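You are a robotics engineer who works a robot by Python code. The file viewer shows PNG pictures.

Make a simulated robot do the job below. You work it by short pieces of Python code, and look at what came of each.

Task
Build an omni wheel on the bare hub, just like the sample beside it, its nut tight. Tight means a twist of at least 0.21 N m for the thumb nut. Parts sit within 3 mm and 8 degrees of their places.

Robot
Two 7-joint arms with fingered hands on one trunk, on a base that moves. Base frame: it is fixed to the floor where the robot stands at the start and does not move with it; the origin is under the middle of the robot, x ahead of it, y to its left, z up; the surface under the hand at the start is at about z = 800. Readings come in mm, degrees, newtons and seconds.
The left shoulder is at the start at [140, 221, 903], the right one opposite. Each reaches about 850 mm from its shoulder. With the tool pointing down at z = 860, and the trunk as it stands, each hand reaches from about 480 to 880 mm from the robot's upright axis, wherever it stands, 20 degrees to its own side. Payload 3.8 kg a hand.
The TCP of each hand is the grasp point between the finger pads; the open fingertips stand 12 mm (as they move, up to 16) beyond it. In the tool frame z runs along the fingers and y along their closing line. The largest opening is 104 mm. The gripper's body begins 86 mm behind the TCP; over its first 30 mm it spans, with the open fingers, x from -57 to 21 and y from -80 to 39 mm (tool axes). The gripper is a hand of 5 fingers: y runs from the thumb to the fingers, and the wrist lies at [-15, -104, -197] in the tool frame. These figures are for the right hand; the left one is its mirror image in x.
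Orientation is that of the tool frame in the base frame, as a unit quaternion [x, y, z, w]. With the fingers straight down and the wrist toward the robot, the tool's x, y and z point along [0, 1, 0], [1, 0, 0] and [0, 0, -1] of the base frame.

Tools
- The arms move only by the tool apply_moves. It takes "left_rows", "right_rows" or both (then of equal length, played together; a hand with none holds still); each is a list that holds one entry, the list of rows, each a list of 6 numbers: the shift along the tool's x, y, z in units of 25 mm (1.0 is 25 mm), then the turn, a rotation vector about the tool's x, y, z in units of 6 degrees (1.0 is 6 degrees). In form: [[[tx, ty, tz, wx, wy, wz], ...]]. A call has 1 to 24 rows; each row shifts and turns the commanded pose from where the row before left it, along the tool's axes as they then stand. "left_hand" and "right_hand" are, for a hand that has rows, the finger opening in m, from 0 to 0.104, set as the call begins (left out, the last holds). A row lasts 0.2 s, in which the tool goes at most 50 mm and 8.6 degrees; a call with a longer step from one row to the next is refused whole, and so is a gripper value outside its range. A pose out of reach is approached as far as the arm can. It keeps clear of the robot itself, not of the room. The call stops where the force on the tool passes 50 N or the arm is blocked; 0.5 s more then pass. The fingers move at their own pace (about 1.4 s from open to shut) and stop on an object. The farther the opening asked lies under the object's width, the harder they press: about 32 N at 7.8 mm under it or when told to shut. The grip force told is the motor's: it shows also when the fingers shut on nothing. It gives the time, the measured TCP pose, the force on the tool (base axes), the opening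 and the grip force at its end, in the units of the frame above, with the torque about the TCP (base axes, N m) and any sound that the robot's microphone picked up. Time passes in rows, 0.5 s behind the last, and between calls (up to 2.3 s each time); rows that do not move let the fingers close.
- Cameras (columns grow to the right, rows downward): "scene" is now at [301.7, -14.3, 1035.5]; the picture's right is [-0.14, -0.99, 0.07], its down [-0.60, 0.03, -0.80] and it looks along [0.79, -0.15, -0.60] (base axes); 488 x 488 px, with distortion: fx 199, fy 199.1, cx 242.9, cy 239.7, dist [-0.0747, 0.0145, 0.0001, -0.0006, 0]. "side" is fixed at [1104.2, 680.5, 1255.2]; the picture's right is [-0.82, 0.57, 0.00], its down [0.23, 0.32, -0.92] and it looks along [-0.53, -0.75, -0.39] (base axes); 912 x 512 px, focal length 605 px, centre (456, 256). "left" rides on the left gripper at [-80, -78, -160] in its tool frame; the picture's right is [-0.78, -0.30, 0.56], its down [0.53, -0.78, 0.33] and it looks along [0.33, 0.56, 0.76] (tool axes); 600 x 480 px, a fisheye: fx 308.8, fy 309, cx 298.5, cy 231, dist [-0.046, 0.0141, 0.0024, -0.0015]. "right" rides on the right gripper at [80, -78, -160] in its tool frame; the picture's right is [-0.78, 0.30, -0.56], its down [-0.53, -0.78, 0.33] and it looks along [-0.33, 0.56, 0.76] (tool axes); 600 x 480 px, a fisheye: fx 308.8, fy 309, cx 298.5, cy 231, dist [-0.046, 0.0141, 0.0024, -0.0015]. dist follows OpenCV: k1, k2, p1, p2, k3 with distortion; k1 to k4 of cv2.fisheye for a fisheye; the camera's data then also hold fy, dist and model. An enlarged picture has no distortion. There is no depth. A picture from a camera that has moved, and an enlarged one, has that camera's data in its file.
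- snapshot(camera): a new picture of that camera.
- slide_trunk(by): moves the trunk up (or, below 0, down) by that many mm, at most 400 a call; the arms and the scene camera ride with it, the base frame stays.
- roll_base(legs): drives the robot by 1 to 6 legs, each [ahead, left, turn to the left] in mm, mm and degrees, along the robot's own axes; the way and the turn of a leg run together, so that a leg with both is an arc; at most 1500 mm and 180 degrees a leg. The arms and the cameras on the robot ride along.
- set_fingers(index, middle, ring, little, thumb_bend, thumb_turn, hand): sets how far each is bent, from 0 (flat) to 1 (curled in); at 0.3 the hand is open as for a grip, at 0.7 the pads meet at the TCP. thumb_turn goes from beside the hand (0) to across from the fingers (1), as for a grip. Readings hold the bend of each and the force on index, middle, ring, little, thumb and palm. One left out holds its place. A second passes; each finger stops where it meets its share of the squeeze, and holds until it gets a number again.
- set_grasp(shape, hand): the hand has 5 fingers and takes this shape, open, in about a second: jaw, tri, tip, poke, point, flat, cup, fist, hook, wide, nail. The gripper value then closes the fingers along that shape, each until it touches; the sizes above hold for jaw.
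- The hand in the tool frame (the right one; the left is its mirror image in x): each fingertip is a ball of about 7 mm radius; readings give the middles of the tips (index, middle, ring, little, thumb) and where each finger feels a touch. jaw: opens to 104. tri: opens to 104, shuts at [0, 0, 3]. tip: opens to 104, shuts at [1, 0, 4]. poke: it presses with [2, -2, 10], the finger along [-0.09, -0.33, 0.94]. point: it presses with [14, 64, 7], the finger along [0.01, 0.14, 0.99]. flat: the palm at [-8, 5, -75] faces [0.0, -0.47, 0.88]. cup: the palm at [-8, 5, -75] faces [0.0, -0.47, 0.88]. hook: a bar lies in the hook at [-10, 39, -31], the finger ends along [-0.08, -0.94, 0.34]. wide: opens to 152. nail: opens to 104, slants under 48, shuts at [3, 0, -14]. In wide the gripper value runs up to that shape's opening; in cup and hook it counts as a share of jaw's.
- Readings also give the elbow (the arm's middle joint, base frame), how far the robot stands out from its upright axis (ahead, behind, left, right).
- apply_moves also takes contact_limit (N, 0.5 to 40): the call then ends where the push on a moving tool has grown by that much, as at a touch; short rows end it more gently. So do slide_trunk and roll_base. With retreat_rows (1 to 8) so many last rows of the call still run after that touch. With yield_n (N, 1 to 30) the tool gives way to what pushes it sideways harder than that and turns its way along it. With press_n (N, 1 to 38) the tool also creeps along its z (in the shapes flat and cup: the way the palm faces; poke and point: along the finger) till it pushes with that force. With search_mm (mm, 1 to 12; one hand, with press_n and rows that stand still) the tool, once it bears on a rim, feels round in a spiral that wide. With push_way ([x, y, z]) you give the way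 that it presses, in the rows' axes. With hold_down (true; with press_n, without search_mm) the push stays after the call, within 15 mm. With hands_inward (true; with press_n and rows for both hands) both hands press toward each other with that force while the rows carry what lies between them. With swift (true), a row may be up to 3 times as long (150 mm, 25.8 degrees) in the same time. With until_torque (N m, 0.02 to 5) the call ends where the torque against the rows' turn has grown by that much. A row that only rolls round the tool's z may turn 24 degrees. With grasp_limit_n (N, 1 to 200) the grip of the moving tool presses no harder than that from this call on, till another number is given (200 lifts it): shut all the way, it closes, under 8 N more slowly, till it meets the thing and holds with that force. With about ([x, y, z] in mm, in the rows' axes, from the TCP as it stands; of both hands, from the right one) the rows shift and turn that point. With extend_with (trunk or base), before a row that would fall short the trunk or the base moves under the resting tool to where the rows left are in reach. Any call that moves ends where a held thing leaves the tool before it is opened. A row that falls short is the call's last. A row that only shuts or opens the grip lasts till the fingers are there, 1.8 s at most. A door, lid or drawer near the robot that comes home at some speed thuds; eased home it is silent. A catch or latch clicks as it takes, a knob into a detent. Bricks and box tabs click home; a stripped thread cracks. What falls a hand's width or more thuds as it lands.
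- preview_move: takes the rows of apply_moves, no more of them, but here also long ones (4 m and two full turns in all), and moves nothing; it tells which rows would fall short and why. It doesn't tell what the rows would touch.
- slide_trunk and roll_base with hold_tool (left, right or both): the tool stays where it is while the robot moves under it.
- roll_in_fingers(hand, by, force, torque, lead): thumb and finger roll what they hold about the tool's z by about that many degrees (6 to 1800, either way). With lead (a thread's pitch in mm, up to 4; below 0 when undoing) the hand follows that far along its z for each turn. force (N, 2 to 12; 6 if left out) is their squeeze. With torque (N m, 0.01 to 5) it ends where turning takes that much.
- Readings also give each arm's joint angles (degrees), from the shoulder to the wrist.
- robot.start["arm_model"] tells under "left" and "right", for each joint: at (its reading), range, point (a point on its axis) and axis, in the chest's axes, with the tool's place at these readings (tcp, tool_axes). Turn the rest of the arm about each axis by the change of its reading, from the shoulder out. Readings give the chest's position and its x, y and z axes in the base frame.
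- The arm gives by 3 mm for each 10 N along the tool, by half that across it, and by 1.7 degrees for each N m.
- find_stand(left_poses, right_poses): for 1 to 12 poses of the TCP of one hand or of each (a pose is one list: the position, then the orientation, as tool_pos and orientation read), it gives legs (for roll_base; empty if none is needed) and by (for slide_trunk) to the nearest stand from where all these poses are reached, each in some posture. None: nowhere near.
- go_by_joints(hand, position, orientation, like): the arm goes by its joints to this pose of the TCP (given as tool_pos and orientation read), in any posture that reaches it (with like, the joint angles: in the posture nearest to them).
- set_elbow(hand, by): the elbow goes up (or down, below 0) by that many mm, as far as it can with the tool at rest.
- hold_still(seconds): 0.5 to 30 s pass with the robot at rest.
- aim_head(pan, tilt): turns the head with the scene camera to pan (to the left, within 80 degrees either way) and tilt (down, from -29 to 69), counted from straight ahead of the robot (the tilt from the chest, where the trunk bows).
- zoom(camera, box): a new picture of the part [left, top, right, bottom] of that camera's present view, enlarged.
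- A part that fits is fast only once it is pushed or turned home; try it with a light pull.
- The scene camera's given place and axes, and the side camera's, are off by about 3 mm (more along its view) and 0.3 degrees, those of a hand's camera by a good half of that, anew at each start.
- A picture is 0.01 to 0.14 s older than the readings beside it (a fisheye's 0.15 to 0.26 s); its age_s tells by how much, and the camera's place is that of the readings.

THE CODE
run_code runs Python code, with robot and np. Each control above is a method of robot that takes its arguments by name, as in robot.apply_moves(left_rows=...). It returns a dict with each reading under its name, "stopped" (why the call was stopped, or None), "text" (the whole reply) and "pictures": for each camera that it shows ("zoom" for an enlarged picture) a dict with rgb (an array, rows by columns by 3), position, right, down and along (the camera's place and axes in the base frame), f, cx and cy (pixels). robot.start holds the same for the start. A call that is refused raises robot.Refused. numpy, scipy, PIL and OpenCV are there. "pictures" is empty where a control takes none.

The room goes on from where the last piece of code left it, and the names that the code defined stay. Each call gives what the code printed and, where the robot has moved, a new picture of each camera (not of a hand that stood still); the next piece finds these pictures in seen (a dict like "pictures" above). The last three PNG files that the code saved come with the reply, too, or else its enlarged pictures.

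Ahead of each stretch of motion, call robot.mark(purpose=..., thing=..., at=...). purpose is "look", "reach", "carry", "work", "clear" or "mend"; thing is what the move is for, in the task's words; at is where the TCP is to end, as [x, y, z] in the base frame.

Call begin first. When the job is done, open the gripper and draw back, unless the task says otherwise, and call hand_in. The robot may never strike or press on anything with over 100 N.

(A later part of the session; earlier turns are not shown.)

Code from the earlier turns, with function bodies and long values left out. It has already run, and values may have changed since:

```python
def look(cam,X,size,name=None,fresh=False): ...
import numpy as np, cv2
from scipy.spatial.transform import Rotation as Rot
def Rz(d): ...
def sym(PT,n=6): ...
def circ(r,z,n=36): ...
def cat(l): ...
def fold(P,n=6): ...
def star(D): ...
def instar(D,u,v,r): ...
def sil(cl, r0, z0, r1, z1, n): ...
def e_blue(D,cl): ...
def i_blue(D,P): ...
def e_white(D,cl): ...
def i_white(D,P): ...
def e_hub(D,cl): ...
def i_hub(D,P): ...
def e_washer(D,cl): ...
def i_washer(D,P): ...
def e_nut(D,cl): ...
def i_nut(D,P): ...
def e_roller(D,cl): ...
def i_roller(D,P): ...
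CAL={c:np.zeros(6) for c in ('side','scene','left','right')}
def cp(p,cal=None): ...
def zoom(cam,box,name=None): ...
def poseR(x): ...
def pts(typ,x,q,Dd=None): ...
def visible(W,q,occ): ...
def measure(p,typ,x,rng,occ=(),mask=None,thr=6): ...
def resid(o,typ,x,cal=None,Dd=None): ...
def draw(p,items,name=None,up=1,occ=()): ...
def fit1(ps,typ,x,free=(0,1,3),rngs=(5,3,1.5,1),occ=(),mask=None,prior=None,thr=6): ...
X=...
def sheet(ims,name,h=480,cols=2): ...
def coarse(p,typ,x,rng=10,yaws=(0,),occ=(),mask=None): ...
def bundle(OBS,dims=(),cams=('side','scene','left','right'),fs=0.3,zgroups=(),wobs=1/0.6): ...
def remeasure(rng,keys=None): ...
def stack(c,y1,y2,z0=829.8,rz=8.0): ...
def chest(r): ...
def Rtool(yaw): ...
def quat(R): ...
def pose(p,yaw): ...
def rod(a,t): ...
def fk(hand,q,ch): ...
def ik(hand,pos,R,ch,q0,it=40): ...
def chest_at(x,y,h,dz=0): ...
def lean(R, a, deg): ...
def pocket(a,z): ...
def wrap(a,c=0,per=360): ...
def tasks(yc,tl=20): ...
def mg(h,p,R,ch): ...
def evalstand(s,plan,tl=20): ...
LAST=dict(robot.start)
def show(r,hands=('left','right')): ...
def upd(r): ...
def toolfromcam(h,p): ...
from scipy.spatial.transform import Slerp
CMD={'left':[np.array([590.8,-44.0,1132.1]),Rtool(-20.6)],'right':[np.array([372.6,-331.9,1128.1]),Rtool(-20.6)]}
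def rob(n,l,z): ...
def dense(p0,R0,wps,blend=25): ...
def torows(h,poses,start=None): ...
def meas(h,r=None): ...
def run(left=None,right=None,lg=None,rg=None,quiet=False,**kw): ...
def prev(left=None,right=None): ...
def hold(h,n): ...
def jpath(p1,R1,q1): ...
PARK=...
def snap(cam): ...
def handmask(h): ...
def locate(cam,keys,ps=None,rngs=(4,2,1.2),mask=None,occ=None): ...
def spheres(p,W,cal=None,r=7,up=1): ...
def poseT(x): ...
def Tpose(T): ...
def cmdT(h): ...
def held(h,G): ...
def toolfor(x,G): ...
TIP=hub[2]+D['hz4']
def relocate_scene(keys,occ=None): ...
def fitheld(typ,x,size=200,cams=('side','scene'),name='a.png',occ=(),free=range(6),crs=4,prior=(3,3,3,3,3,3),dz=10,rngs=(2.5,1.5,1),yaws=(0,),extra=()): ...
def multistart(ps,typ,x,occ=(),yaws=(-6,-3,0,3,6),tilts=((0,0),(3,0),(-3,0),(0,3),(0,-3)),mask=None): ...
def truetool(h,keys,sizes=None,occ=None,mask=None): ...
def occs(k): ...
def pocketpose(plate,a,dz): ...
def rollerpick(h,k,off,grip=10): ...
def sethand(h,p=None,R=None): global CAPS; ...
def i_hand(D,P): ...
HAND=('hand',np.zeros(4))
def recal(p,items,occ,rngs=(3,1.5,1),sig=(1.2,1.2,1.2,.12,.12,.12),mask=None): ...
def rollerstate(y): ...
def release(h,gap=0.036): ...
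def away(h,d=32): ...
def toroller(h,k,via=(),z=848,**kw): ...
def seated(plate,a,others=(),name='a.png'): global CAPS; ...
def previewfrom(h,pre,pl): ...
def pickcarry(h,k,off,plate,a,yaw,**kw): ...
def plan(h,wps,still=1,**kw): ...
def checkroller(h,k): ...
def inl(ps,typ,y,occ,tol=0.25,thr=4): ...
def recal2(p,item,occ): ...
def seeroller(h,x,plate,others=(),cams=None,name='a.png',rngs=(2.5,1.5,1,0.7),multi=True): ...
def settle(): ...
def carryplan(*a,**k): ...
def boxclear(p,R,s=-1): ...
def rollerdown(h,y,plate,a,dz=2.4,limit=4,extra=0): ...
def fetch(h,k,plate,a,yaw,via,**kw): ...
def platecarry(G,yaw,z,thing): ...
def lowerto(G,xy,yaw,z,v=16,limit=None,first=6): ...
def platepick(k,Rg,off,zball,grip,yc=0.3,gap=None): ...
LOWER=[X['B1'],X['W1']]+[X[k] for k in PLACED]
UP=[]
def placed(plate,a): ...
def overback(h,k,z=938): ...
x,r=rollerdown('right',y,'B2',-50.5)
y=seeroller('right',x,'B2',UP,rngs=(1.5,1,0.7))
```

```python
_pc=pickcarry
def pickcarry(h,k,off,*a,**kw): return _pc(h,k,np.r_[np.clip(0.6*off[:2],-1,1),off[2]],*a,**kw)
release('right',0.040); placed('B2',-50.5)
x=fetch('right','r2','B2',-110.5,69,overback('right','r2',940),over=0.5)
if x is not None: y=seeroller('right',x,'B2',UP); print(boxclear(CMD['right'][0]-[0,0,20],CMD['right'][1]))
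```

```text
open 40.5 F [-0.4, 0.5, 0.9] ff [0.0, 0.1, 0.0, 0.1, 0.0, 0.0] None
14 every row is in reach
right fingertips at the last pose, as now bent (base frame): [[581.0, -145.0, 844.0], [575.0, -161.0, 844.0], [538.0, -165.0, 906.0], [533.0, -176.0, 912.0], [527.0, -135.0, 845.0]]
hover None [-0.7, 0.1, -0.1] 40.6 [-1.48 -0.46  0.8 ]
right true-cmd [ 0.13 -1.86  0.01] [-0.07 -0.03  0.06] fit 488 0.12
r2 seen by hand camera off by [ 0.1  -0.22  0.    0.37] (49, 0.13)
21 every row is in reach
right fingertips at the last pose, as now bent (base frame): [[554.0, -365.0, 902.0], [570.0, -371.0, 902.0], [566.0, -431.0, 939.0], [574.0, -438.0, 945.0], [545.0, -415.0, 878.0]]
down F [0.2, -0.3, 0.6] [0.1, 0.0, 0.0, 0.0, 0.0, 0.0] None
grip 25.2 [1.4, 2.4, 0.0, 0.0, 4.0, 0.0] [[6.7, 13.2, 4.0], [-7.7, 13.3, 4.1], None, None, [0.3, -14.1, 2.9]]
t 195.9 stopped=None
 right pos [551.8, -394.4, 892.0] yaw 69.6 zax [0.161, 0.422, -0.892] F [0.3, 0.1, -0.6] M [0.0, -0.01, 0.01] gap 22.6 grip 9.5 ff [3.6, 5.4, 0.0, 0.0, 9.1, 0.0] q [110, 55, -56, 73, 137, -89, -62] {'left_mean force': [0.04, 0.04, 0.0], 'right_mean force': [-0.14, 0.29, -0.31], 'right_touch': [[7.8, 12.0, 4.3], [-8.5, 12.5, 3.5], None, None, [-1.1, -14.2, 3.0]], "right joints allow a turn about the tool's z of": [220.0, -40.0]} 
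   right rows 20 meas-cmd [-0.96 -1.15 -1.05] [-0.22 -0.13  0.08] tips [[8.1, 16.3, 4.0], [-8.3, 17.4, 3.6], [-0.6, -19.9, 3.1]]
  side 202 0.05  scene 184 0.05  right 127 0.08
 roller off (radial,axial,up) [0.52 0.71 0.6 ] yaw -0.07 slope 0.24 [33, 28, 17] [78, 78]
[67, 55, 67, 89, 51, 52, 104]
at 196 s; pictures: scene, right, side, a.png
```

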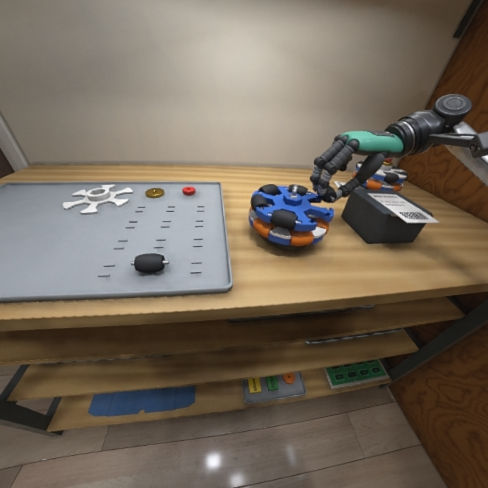

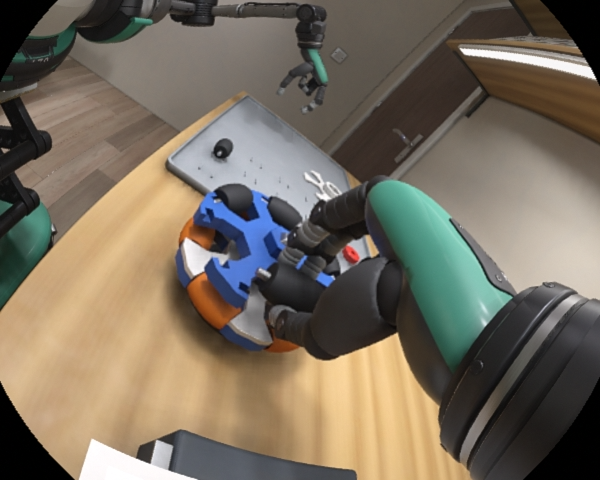

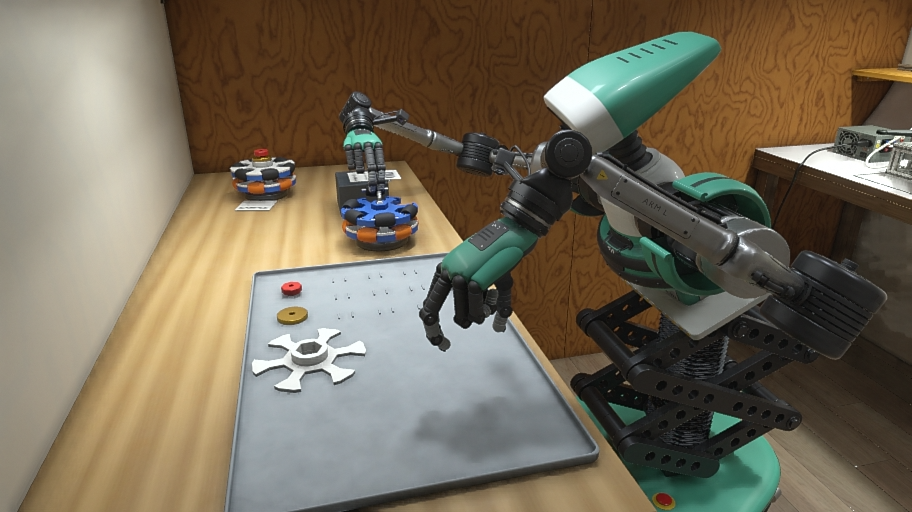

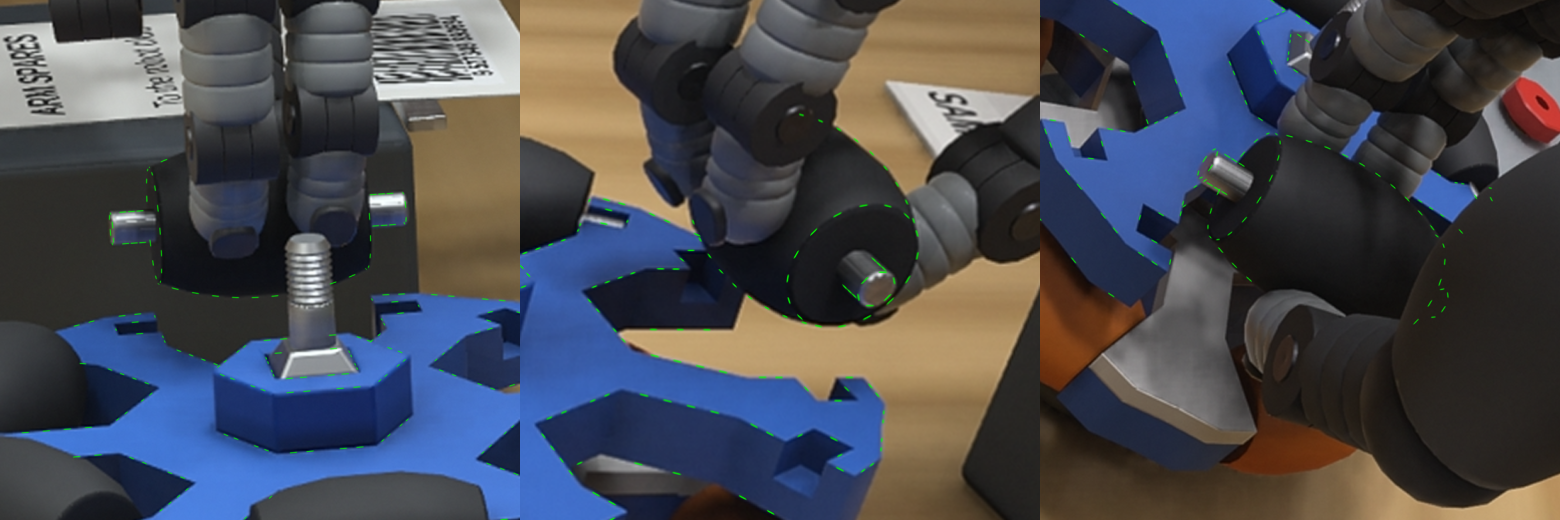

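```python
x,r=rollerdown('right',y,'B2',-110.5)
y=seeroller('right',x,'B2',UP,rngs=(1.5,1,0.7))
```

```text
down: stopped None F [-0.3, 0.4, -0.1] ff [4.2, 5.0, 0.1, 0.0, 9.5, 0.0] meas-cmd [ 0.81  0.02 -0.66]
  side 203 0.08  scene 171 0.05  right 133 0.08
 roller off (radial,axial,up) [-1.33  0.83  0.11] yaw 0.91 slope -1.28 [7, 14, 19] [40, 34, 39, 21, 25]
at 198 s; pictures: scene, right, side, a.png
```

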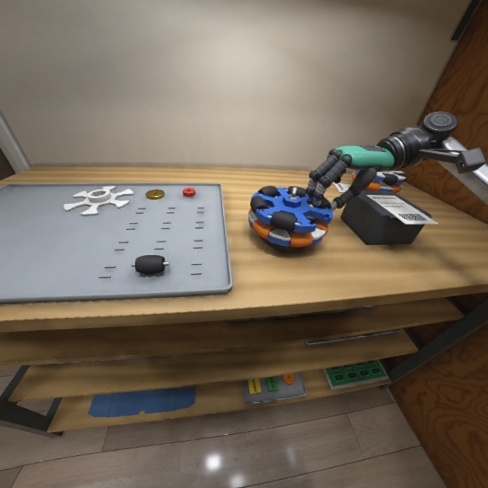

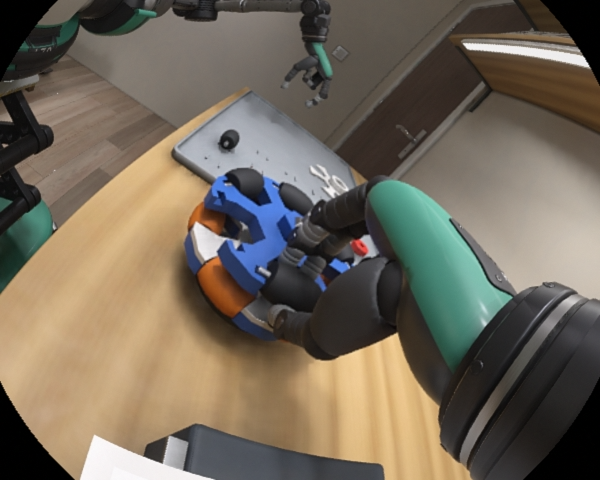

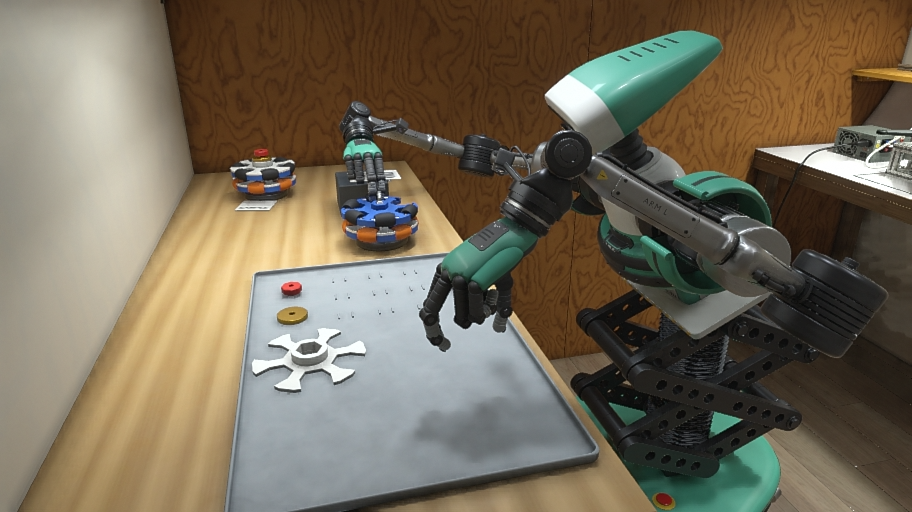

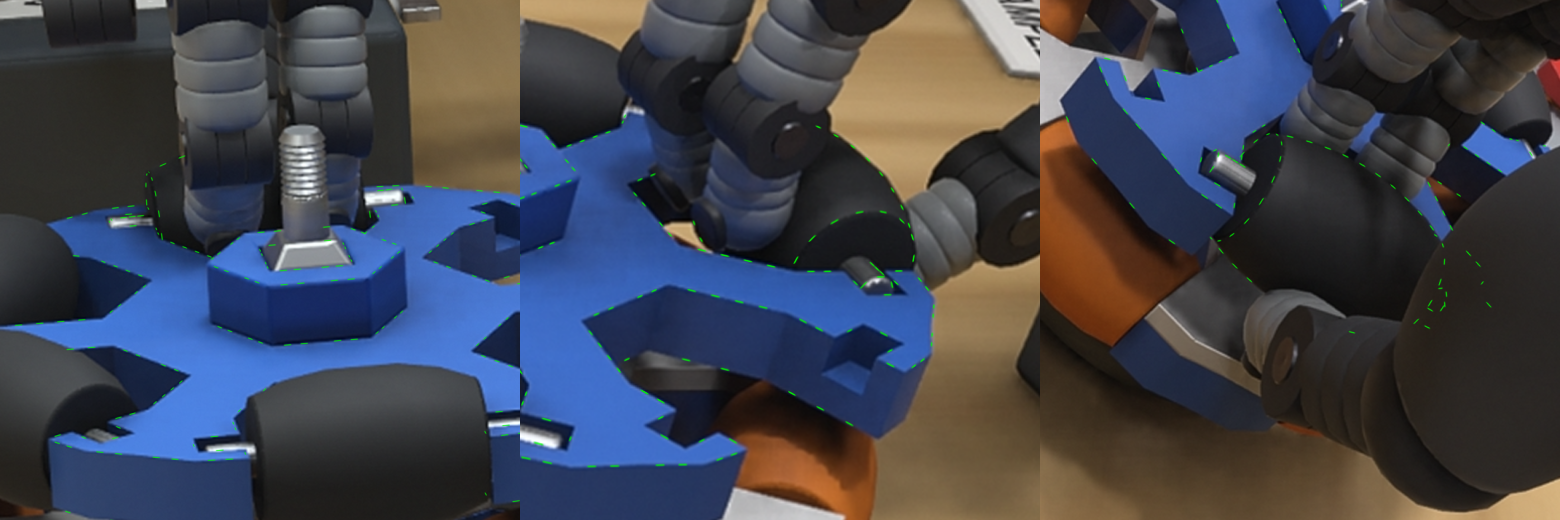

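```python
release('right',0.037); placed('B2',-110.5)
x=fetch('right','r1','B2',-170.5,9,overback('right','r1',940),over=0.55)
if x is not None: y=seeroller('right',x,'B2',UP)
```

```text
open 36.5 F [-0.6, -0.4, -0.6] ff [0.1, 0.1, 0.0, 0.0, 0.0, 0.0] None
20 every row is in reach
right fingertips at the last pose, as now bent (base frame): [[603.0, -84.0, 844.0], [597.0, -100.0, 844.0], [561.0, -103.0, 905.0], [556.0, -114.0, 912.0], [551.0, -73.0, 845.0]]
hover None [0.2, 0.3, 0.5] 36.7 [0.44 0.02 1.5 ]
right true-cmd [-0.42  0.54  1.47] [ 0.01  0.03 -0.09] fit 448 0.1
r1 seen by hand camera off by [ 0.07 -0.09  0.   -0.11] (47, 0.11)
16 every row is in reach
right fingertips at the last pose, as now bent (base frame): [[537.0, -333.0, 901.0], [539.0, -349.0, 901.0], [487.0, -374.0, 939.0], [484.0, -386.0, 945.0], [492.0, -348.0, 878.0]]
down F [-0.1, 0.4, -0.2] [0.0, 0.0, 0.0, 0.0, 0.1, 0.0] None
grip 21.6 [2.9, 3.7, 0.0, 0.0, 6.6, 0.0] [[7.9, 11.5, 3.7], [-7.2, 12.3, 4.1], None, None, [0.1, -14.8, 3.1]]
t 208.9 stopped=None
 right pos [512.3, -344.1, 893.0] yaw 9.6 zax [0.448, 0.069, -0.891] F [0.1, -0.1, -0.8] M [-0.02, 0.01, -0.02] gap 20.7 grip 10.5 ff [4.2, 5.4, 0.0, 0.0, 9.8, 0.0] q [128, 86, -76, 133, 83, -47, 26] {'left_mean force': [-0.12, 0.04, -0.05], 'right_mean force': [0.25, -0.14, -0.46], 'right_touch': [[8.2, 11.3, 2.9], [-9.0, 11.7, 4.2], None, None, [-0.4, -14.6, 3.2]], "right joints allow a turn about the tool's z of": [140.0, -200.0]} 
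   right rows 15 meas-cmd [-1.4   0.7  -0.18] [-0.34 -0.04  0.05] tips [[9.2, 16.5, 4.3], [-8.4, 16.9, 4.2], [0.4, -19.4, 2.3]]
  side 190 0.05  scene 149 0.06  right 116 0.07
 roller off (radial,axial,up) [ 1.68 -0.66 -0.12] yaw -0.16 slope -0.61 [30, 36, 26] [92, 90]
at 209 s; pictures: scene, right, side, a.png
```

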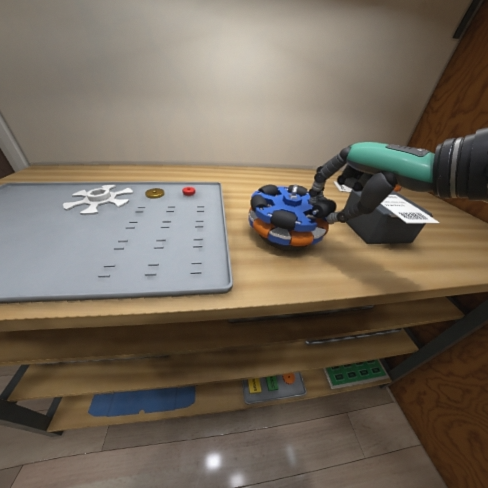

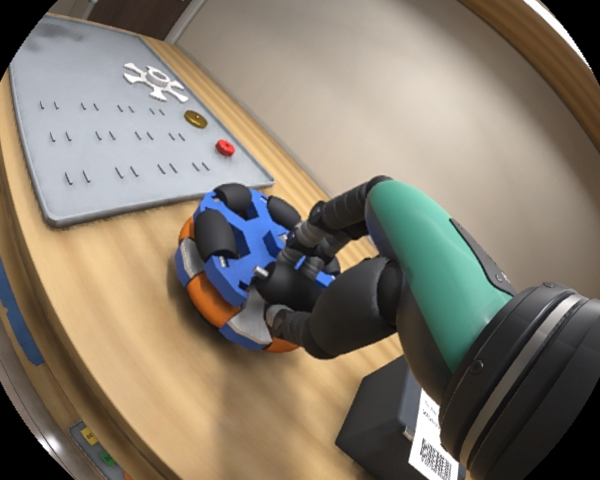

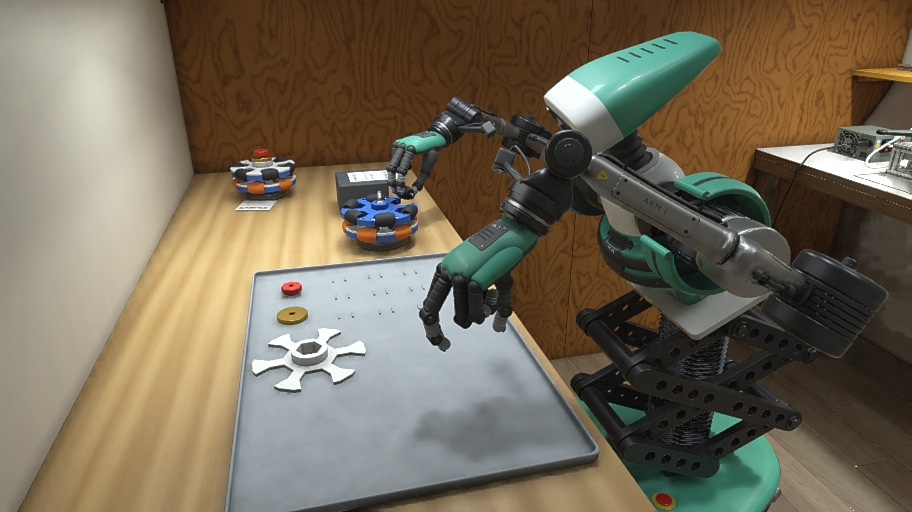

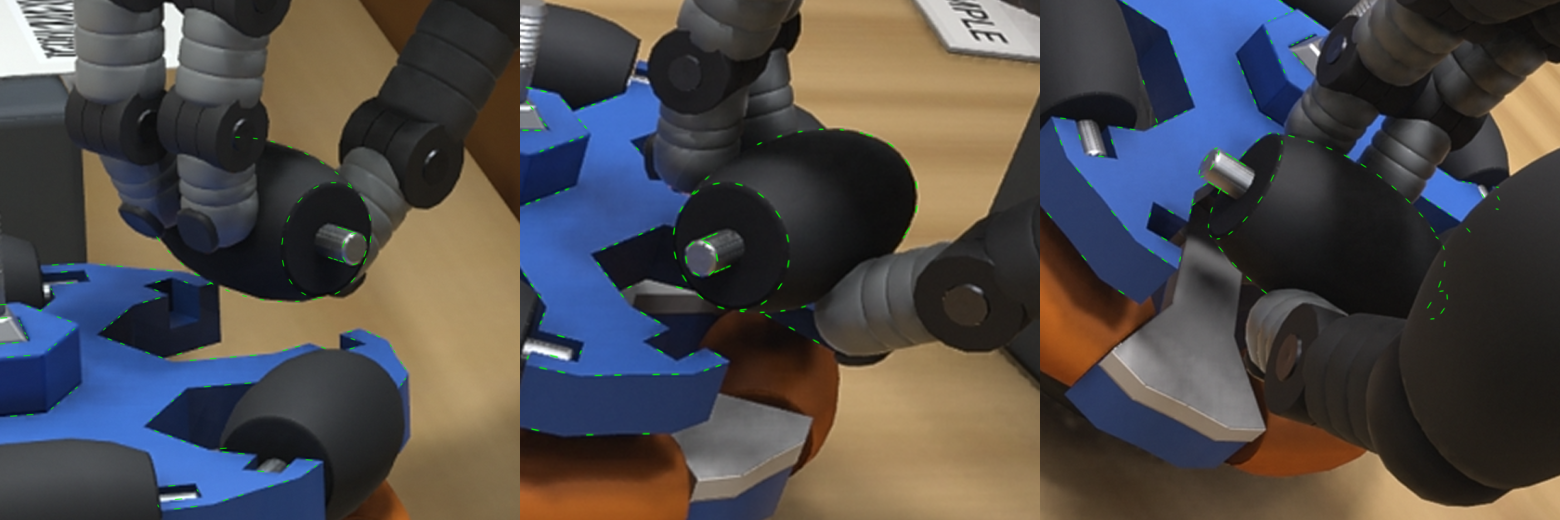

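```python
x,r=rollerdown('right',y,'B2',-170.5)
y=seeroller('right',x,'B2',UP,rngs=(1.5,1,0.7))
```

```text
down: stopped None F [-0.7, 0.6, 3.0] ff [4.9, 5.8, 0.0, 0.0, 9.8, 0.0] meas-cmd [0.63 0.44 1.69]
  side 163 0.15  scene 151 0.07  right 117 0.07
 roller off (radial,axial,up) [-2.54  0.63  3.07] yaw -0.98 slope -1.60 [12, 24, 24] [16, 60, 60]
at 211 s; pictures: scene, right, side, a.png
```

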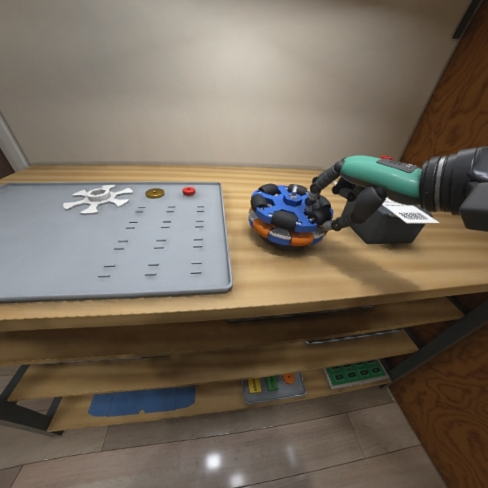

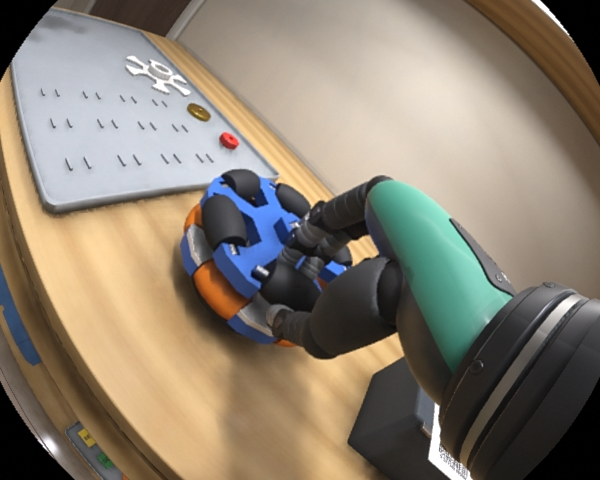

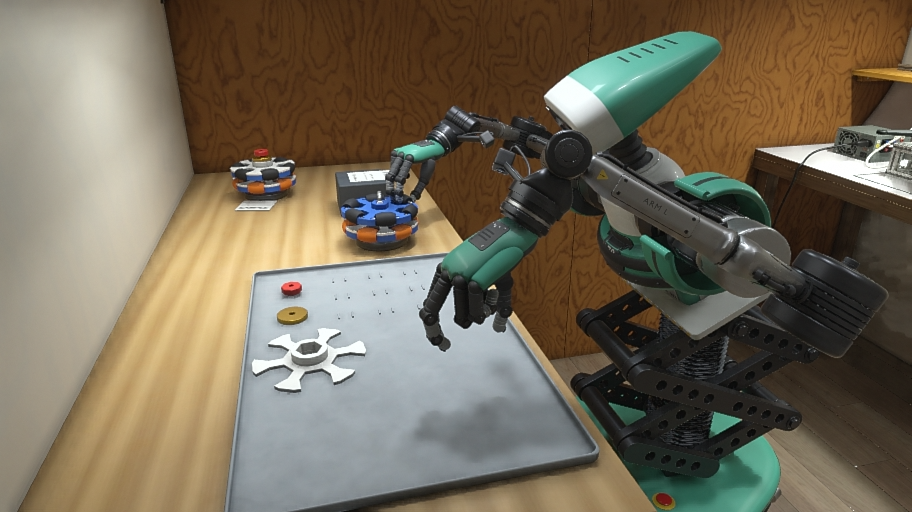

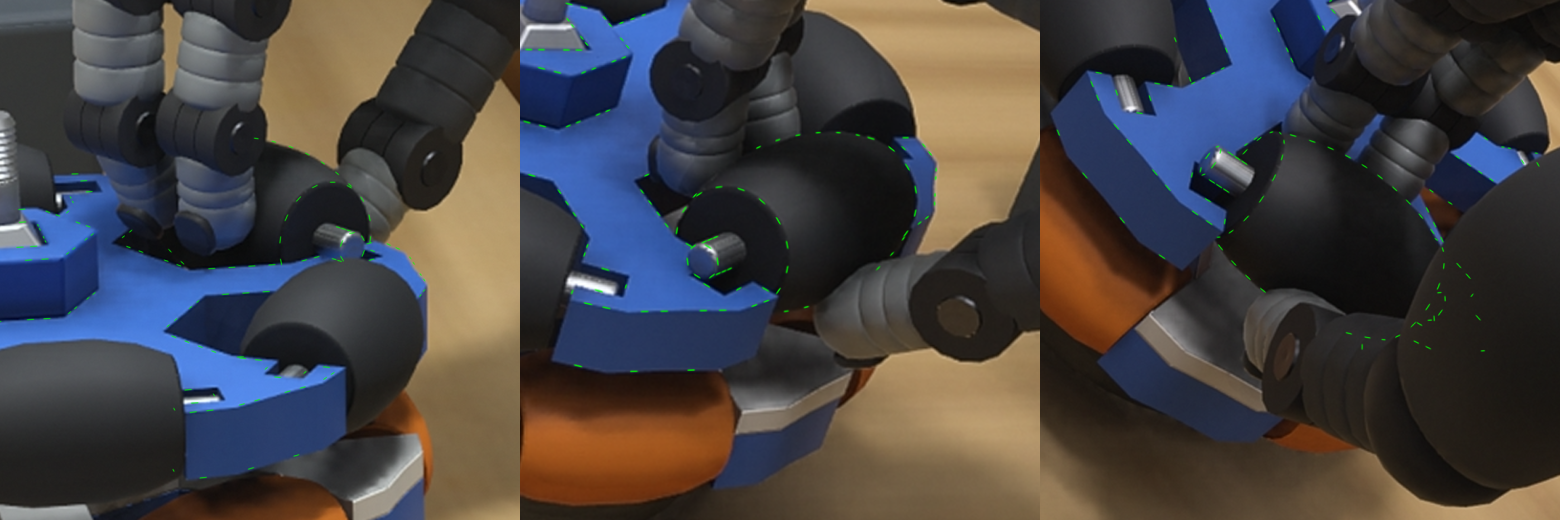

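```python
p0,R0=CMD['right']; d=Rz(x[3])@[2.1,-0.4,0]
robot.mark(purpose='mend',thing='black roller resting on the slot edges',at=(p0+d).round().tolist())
r=run(right=[(p0+d*.6+[0,0,2.2],R0),(p0+d+[0,0,1.2],R0),(p0+d+[0,0,-1.2],R0),(p0+d+[0,0,-1.2],R0)],contact_limit=6)
y=seeroller('right',x,'B2',UP,rngs=(1.5,1,0.7))
```

```text
t 211.7 stopped=None
 right pos [513.7, -344.8, 872.4] yaw 9.8 zax [0.454, 0.064, -0.889] F [-0.1, -0.3, 0.0] M [0.0, -0.01, -0.04] gap 20.6 grip 10.3 ff [4.4, 5.5, 0.0, 0.0, 10.3, 0.1] q [125, 87, -78, 134, 79, -44, 27] {'right_touch': [[8.5, 11.2, 3.6], [-7.9, 12.0, 3.4], None, None, [-0.7, -14.8, 3.3]], "right joints allow a turn about the tool's z of": [130.0, -200.0]} 
   right rows 4 meas-cmd [ 0.37  0.29 -0.11] [-0.05 -0.3  -0.11] tips [[9.2, 16.5, 4.3], [-8.4, 16.9, 4.2], [0.4, -19.4, 2.3]]
  side 176 0.16  scene 152 0.07  right 120 0.07
 roller off (radial,axial,up) [-1.01  0.29 -0.47] yaw 0.23 slope -0.32 [15, 6, 21] [42, 42, 42, 33, 35]
at 212 s; pictures: scene, right, side, a.png
```

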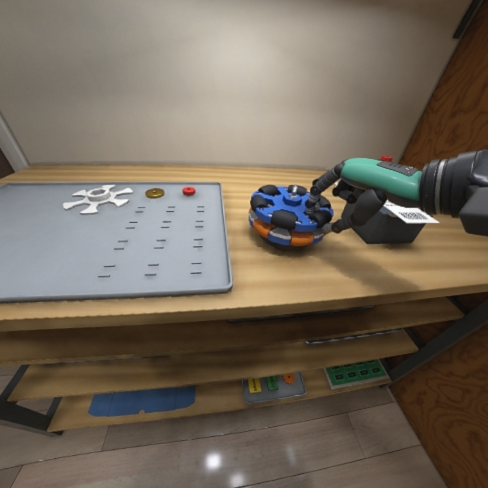

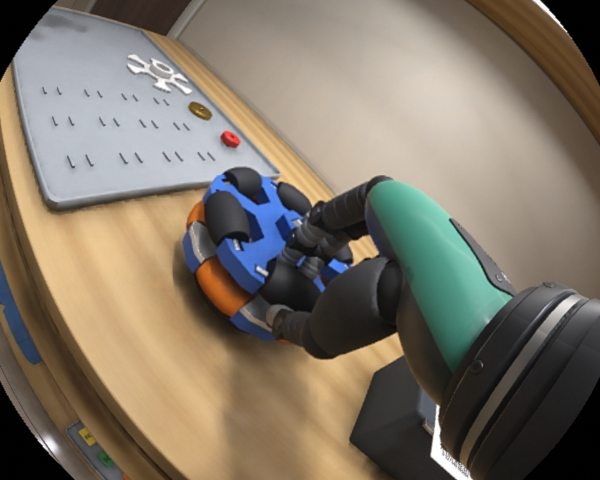

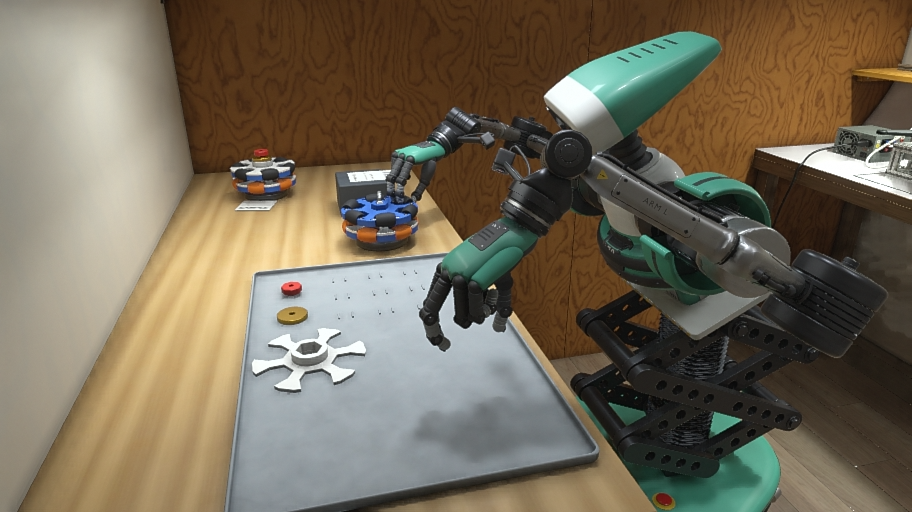

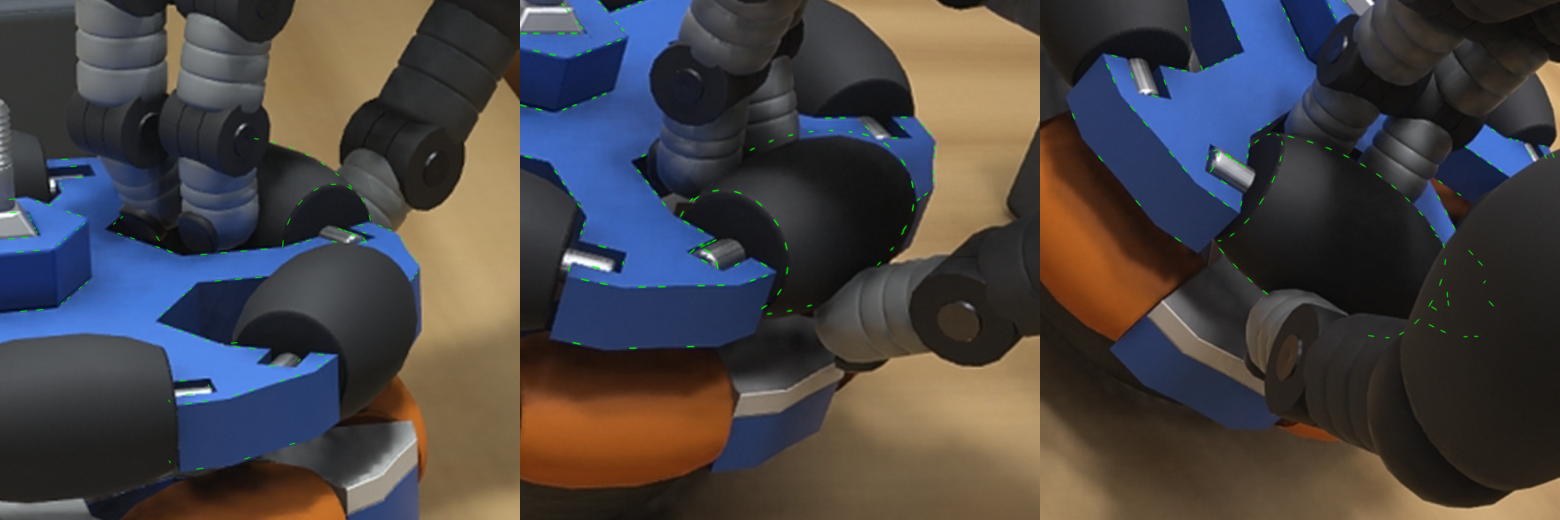

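```python
release('right',0.036); placed('B2',-170.5)
w2=X['w2'][1]; Rg=lean(Rtool(w2[3]-30),w2[3]-30+180,1.2)
pr=plan('right',[away('right'),(rob(540,-280,945),lean(Rtool(-5),-170,14),35),PARK],v=40,v0=8,still=0)
pl=plan('left',[(np.r_[w2[:2],885],Rg,25),(np.r_[w2[:2],846],Rg)],v=26,n=len(pr)-2,still=2)
rr=prev(pl,pr)
robot.mark(purpose='reach',thing='second white cover',at=[*w2[:2].round().tolist(),822])
if 'every row' in rr['text']: r=run(left=pl,right=pr)
relocate_scene(['B2','W1','washer','nut'],occ=[X['hub'],X['B2']]+LOWER+UP)
ps=seated('B2',0); sheet([draw(p,[X['B2']]+UP,occ=[X['hub']]) for p in ps],'a.png',h=512)
print('B2',fit1(ps,*X['B2'],rngs=(1.5,1),occ=[X['hub']]+UP)[0]-X['B2'][1])
sethand('left'); p,R,c,ps=truetool('left',['w2','washer','nut'],occ=[HAND])
snap('side'); print(fit1([look('side',w2[:3],220)],*X['w2'],rngs=(3,1.5,1),occ=[HAND])[0]-w2)
```

```text
open 34.6 F [0.8, 0.3, -0.9] ff [0.0, 0.1, 0.0, 0.0, 0.1, 0.0] None
14 every row is in reach
left fingertips at the last pose, as now bent (base frame): [[898.0, -21.0, 843.0], [902.0, -4.0, 843.0], [863.0, 24.0, 901.0], [864.0, 35.0, 908.0], [828.0, 7.0, 842.0]]
right fingertips at the last pose, as now bent (base frame): [[437.0, -615.0, 947.0], [427.0, -629.0, 946.0], [392.0, -625.0, 1008.0], [384.0, -634.0, 1015.0], [390.0, -593.0, 948.0]]
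t 216.4 stopped=None
 left pos [861.9, -2.1, 845.9] yaw -15.1 zax [0.02, -0.007, -1.0] F [0.5, 0.1, -0.5] M [-0.01, -0.03, 0.02] gap 58.8 grip 0.0 ff [0.0, 0.0, 0.1, 0.1, 0.0, 0.0] q [132, 42, -91, 71, 76, -71, 37]
 right pos [413.0, -607.8, 949.2] yaw -34.8 zax [0.0, 0.0, -1.0] F [-0.3, 0.0, 0.4] M [-0.03, 0.0, 0.03] gap 34.6 grip 0.1 ff [0.1, 0.1, 0.0, 0.0, 0.1, 0.1] q [136, 81, -69, 95, 79, -96, 24] {'left_mean force': [0.15, 0.11, -0.25], 'right_mean force': [-0.25, 0.05, 0.56], "left joints allow a turn about the tool's z of": [60.0, -80.0], "right joints allow a turn about the tool's z of": [60.0, -90.0]} 
   left rows 14 meas-cmd [-3.59  2.32 -0.1 ] [-0.09 -0.01  0.11] tips [[-8.4, 37.6, 3.6], [8.3, 36.6, 3.6], [0.5, -38.5, 3.2]]
   right rows 14 meas-cmd [ 1.77  0.48 -0.8 ] [ 0.   -0.    0.18] tips [[8.1, 24.6, 3.7], [-7.2, 25.1, 5.1], [0.7, -25.1, 3.2]]
scene cal [-2.1   1.11  5.23  0.31  0.06  0.04] change [-0.86 -0.3  -0.95  0.08 -0.13 -0.05] [('B2', 0.19), ('W1', 0.14), ('washer', 0.18), ('nut', 0.23)]
B2 [0.16 0.07 0.   0.7  0.   0.  ]
left true-cmd [-1.97  2.46  0.52] [-0.17 -0.02  0.18] fit 300 0.11
[-0.1   0.17  0.    0.  ]
at 216 s; pictures: scene, right, left, side, a.png
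```

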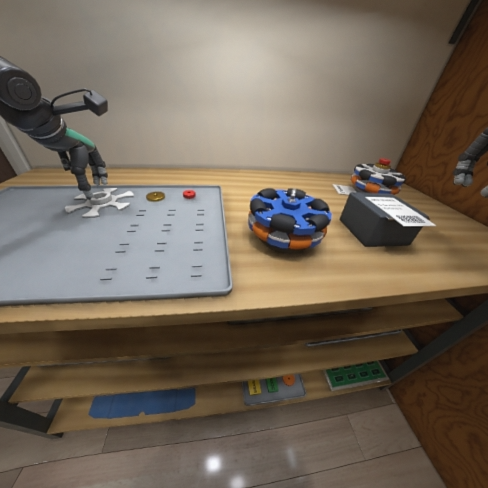

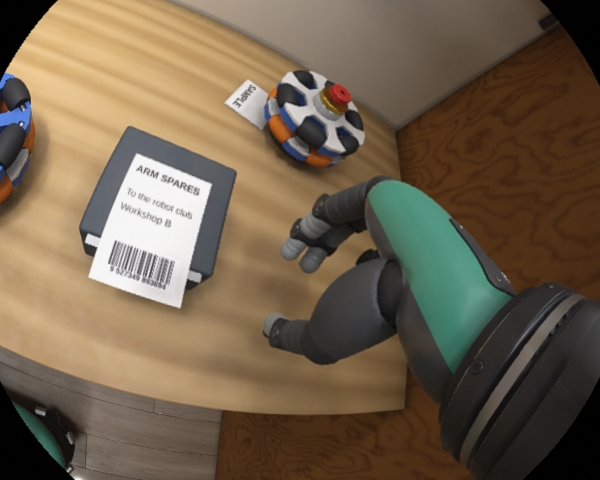

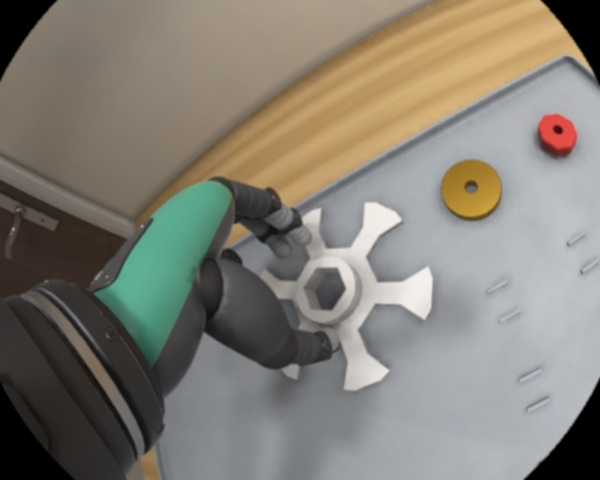

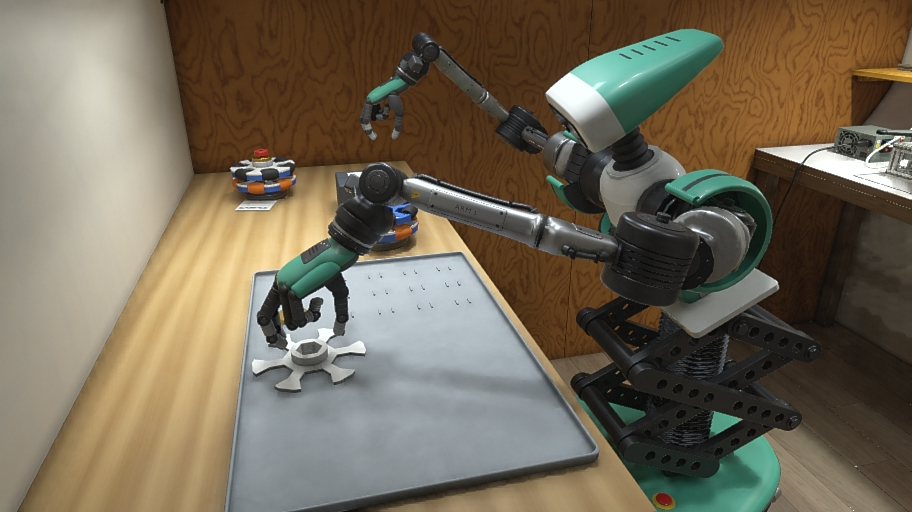

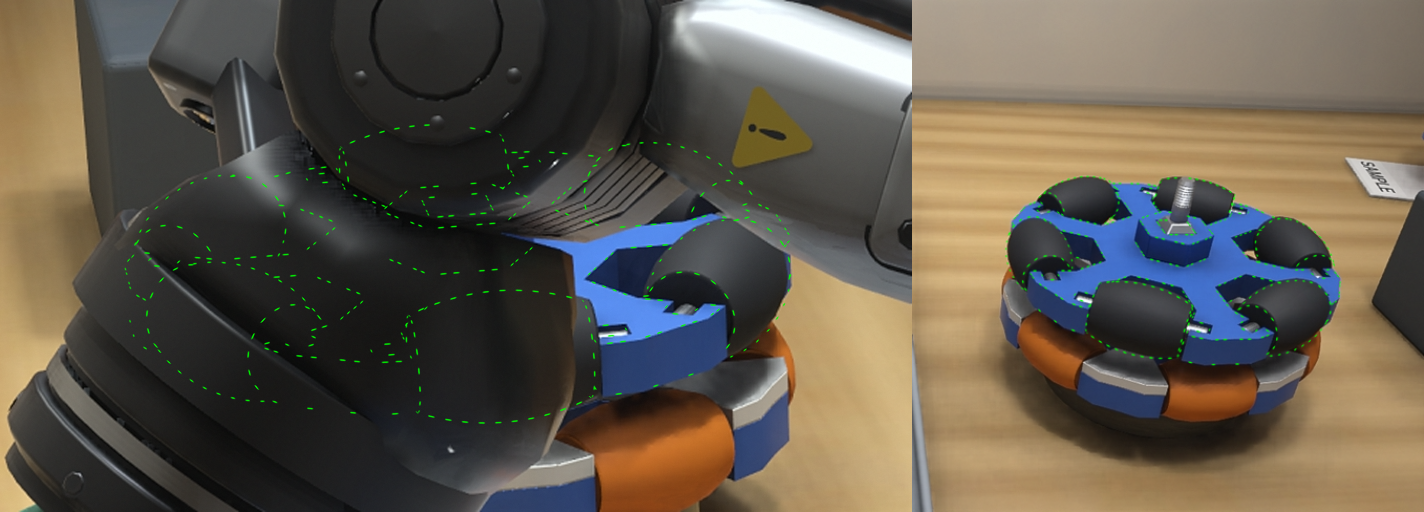

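```python
CAL['scene']=np.array([-1.3,1.6,6.0,0.22,0.18,0.09])
B=X['B2'][1].copy(); B[3]+=0.7; X['B2']=('blue',B)
G=platepick('w2',Rg,np.array([-1.8,2.0,0.2]),5+9.5,14)
if G is not None and LAST['left_finger forces'][4]>6:
    r=platecarry(G,B[3]+120,TIP+8,'second white cover'); sethand('left'); x=held('left',G)
    WHEEL=[X['hub'],X['B2']]+LOWER+UP
    relocate_scene(['W1','washer','nut','hub'],occ=[X['B2'],('white',x),HAND]+LOWER+UP)
    yb,ps=fitheld('blue',B,occ=[X['hub'],('white',x),HAND]+UP,crs=0,rngs=(1.5,1),name=None,free=(0,1,2,3))
    y,ps=fitheld('white',x,occ=[HAND],yaws=np.arange(-8,9,2),rngs=(3,2,1.5,1))
```

```text
down F [-0.3, 0.6, 0.3] [0.0, 0.0, 0.0, 0.1, 0.1, 0.0] None
grip 43.1 [2.2, 1.8, 0.0, 0.1, 4.6, 0.0] [[-7.2, 21.7, 3.9], [6.3, 23.3, 4.9], None, None, [-0.6, -26.1, 6.5]] [0.1, 0.3, 1.6]
grip 41.0 [6.2, 6.3, 0.1, 0.0, 14.1, 0.0] [[-8.0, 22.4, 4.1], [7.9, 23.1, 4.4], None, None, [-0.3, -25.3, 3.4]] [0.8, 0.1, 1.1]
10 every row is in reach
left fingertips at the last pose, as now bent (base frame): [[598.0, -352.0, 928.0], [604.0, -336.0, 928.0], [577.0, -308.0, 992.0], [579.0, -298.0, 997.0], [549.0, -325.0, 928.0]]
t 223.0 stopped=None
 left pos [575.8, -334.7, 931.9] yaw -19.8 zax [0.018, -0.012, -1.0] F [0.0, -0.5, -0.4] M [0.02, 0.01, -0.02] gap 39.5 grip 14.4 ff [6.2, 6.6, 0.0, 0.0, 13.3, 0.0] q [147, -8, -88, 62, 81, -89, 70] {'left_mean force': [0.0, -0.03, -0.34], 'left_touch': [[-8.1, 21.6, 4.1], [7.9, 23.0, 3.4], None, None, [0.0, -24.1, 2.9]], 'right_mean force': [0.59, 0.14, -0.18], "left joints allow a turn about the tool's z of": [100.0, -10.0]} 
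   left rows 18 meas-cmd [-1.24  1.76  0.57] [-0.27  0.1   0.12] tips [[-9.0, 26.4, 4.4], [8.7, 26.9, 4.0], [0.2, -29.9, 3.3]]
scene cal [-1.62  1.47  5.88  0.23  0.13  0.09] change [-0.32 -0.13 -0.12  0.01 -0.05  0.  ] [('W1', 0.11), ('washer', 0.2), ('nut', 0.26), ('hub', 0.24)]
blue at [ 576.13 -334.13  860.31 -109.83   -0.      0.02] vs expected [ 0.27  0.21 -0.02  0.09  0.    0.  ] [(190, 0.07), (185, 0.14)]
white at [ 576.45 -334.2   914.27   10.19   -1.17    0.08] vs expected [ 0.7   0.25  0.63  0.11 -1.17  0.08] [(224, 0.09), (221, 0.16)]
at 223 s; pictures: scene, left, side, a.png
```

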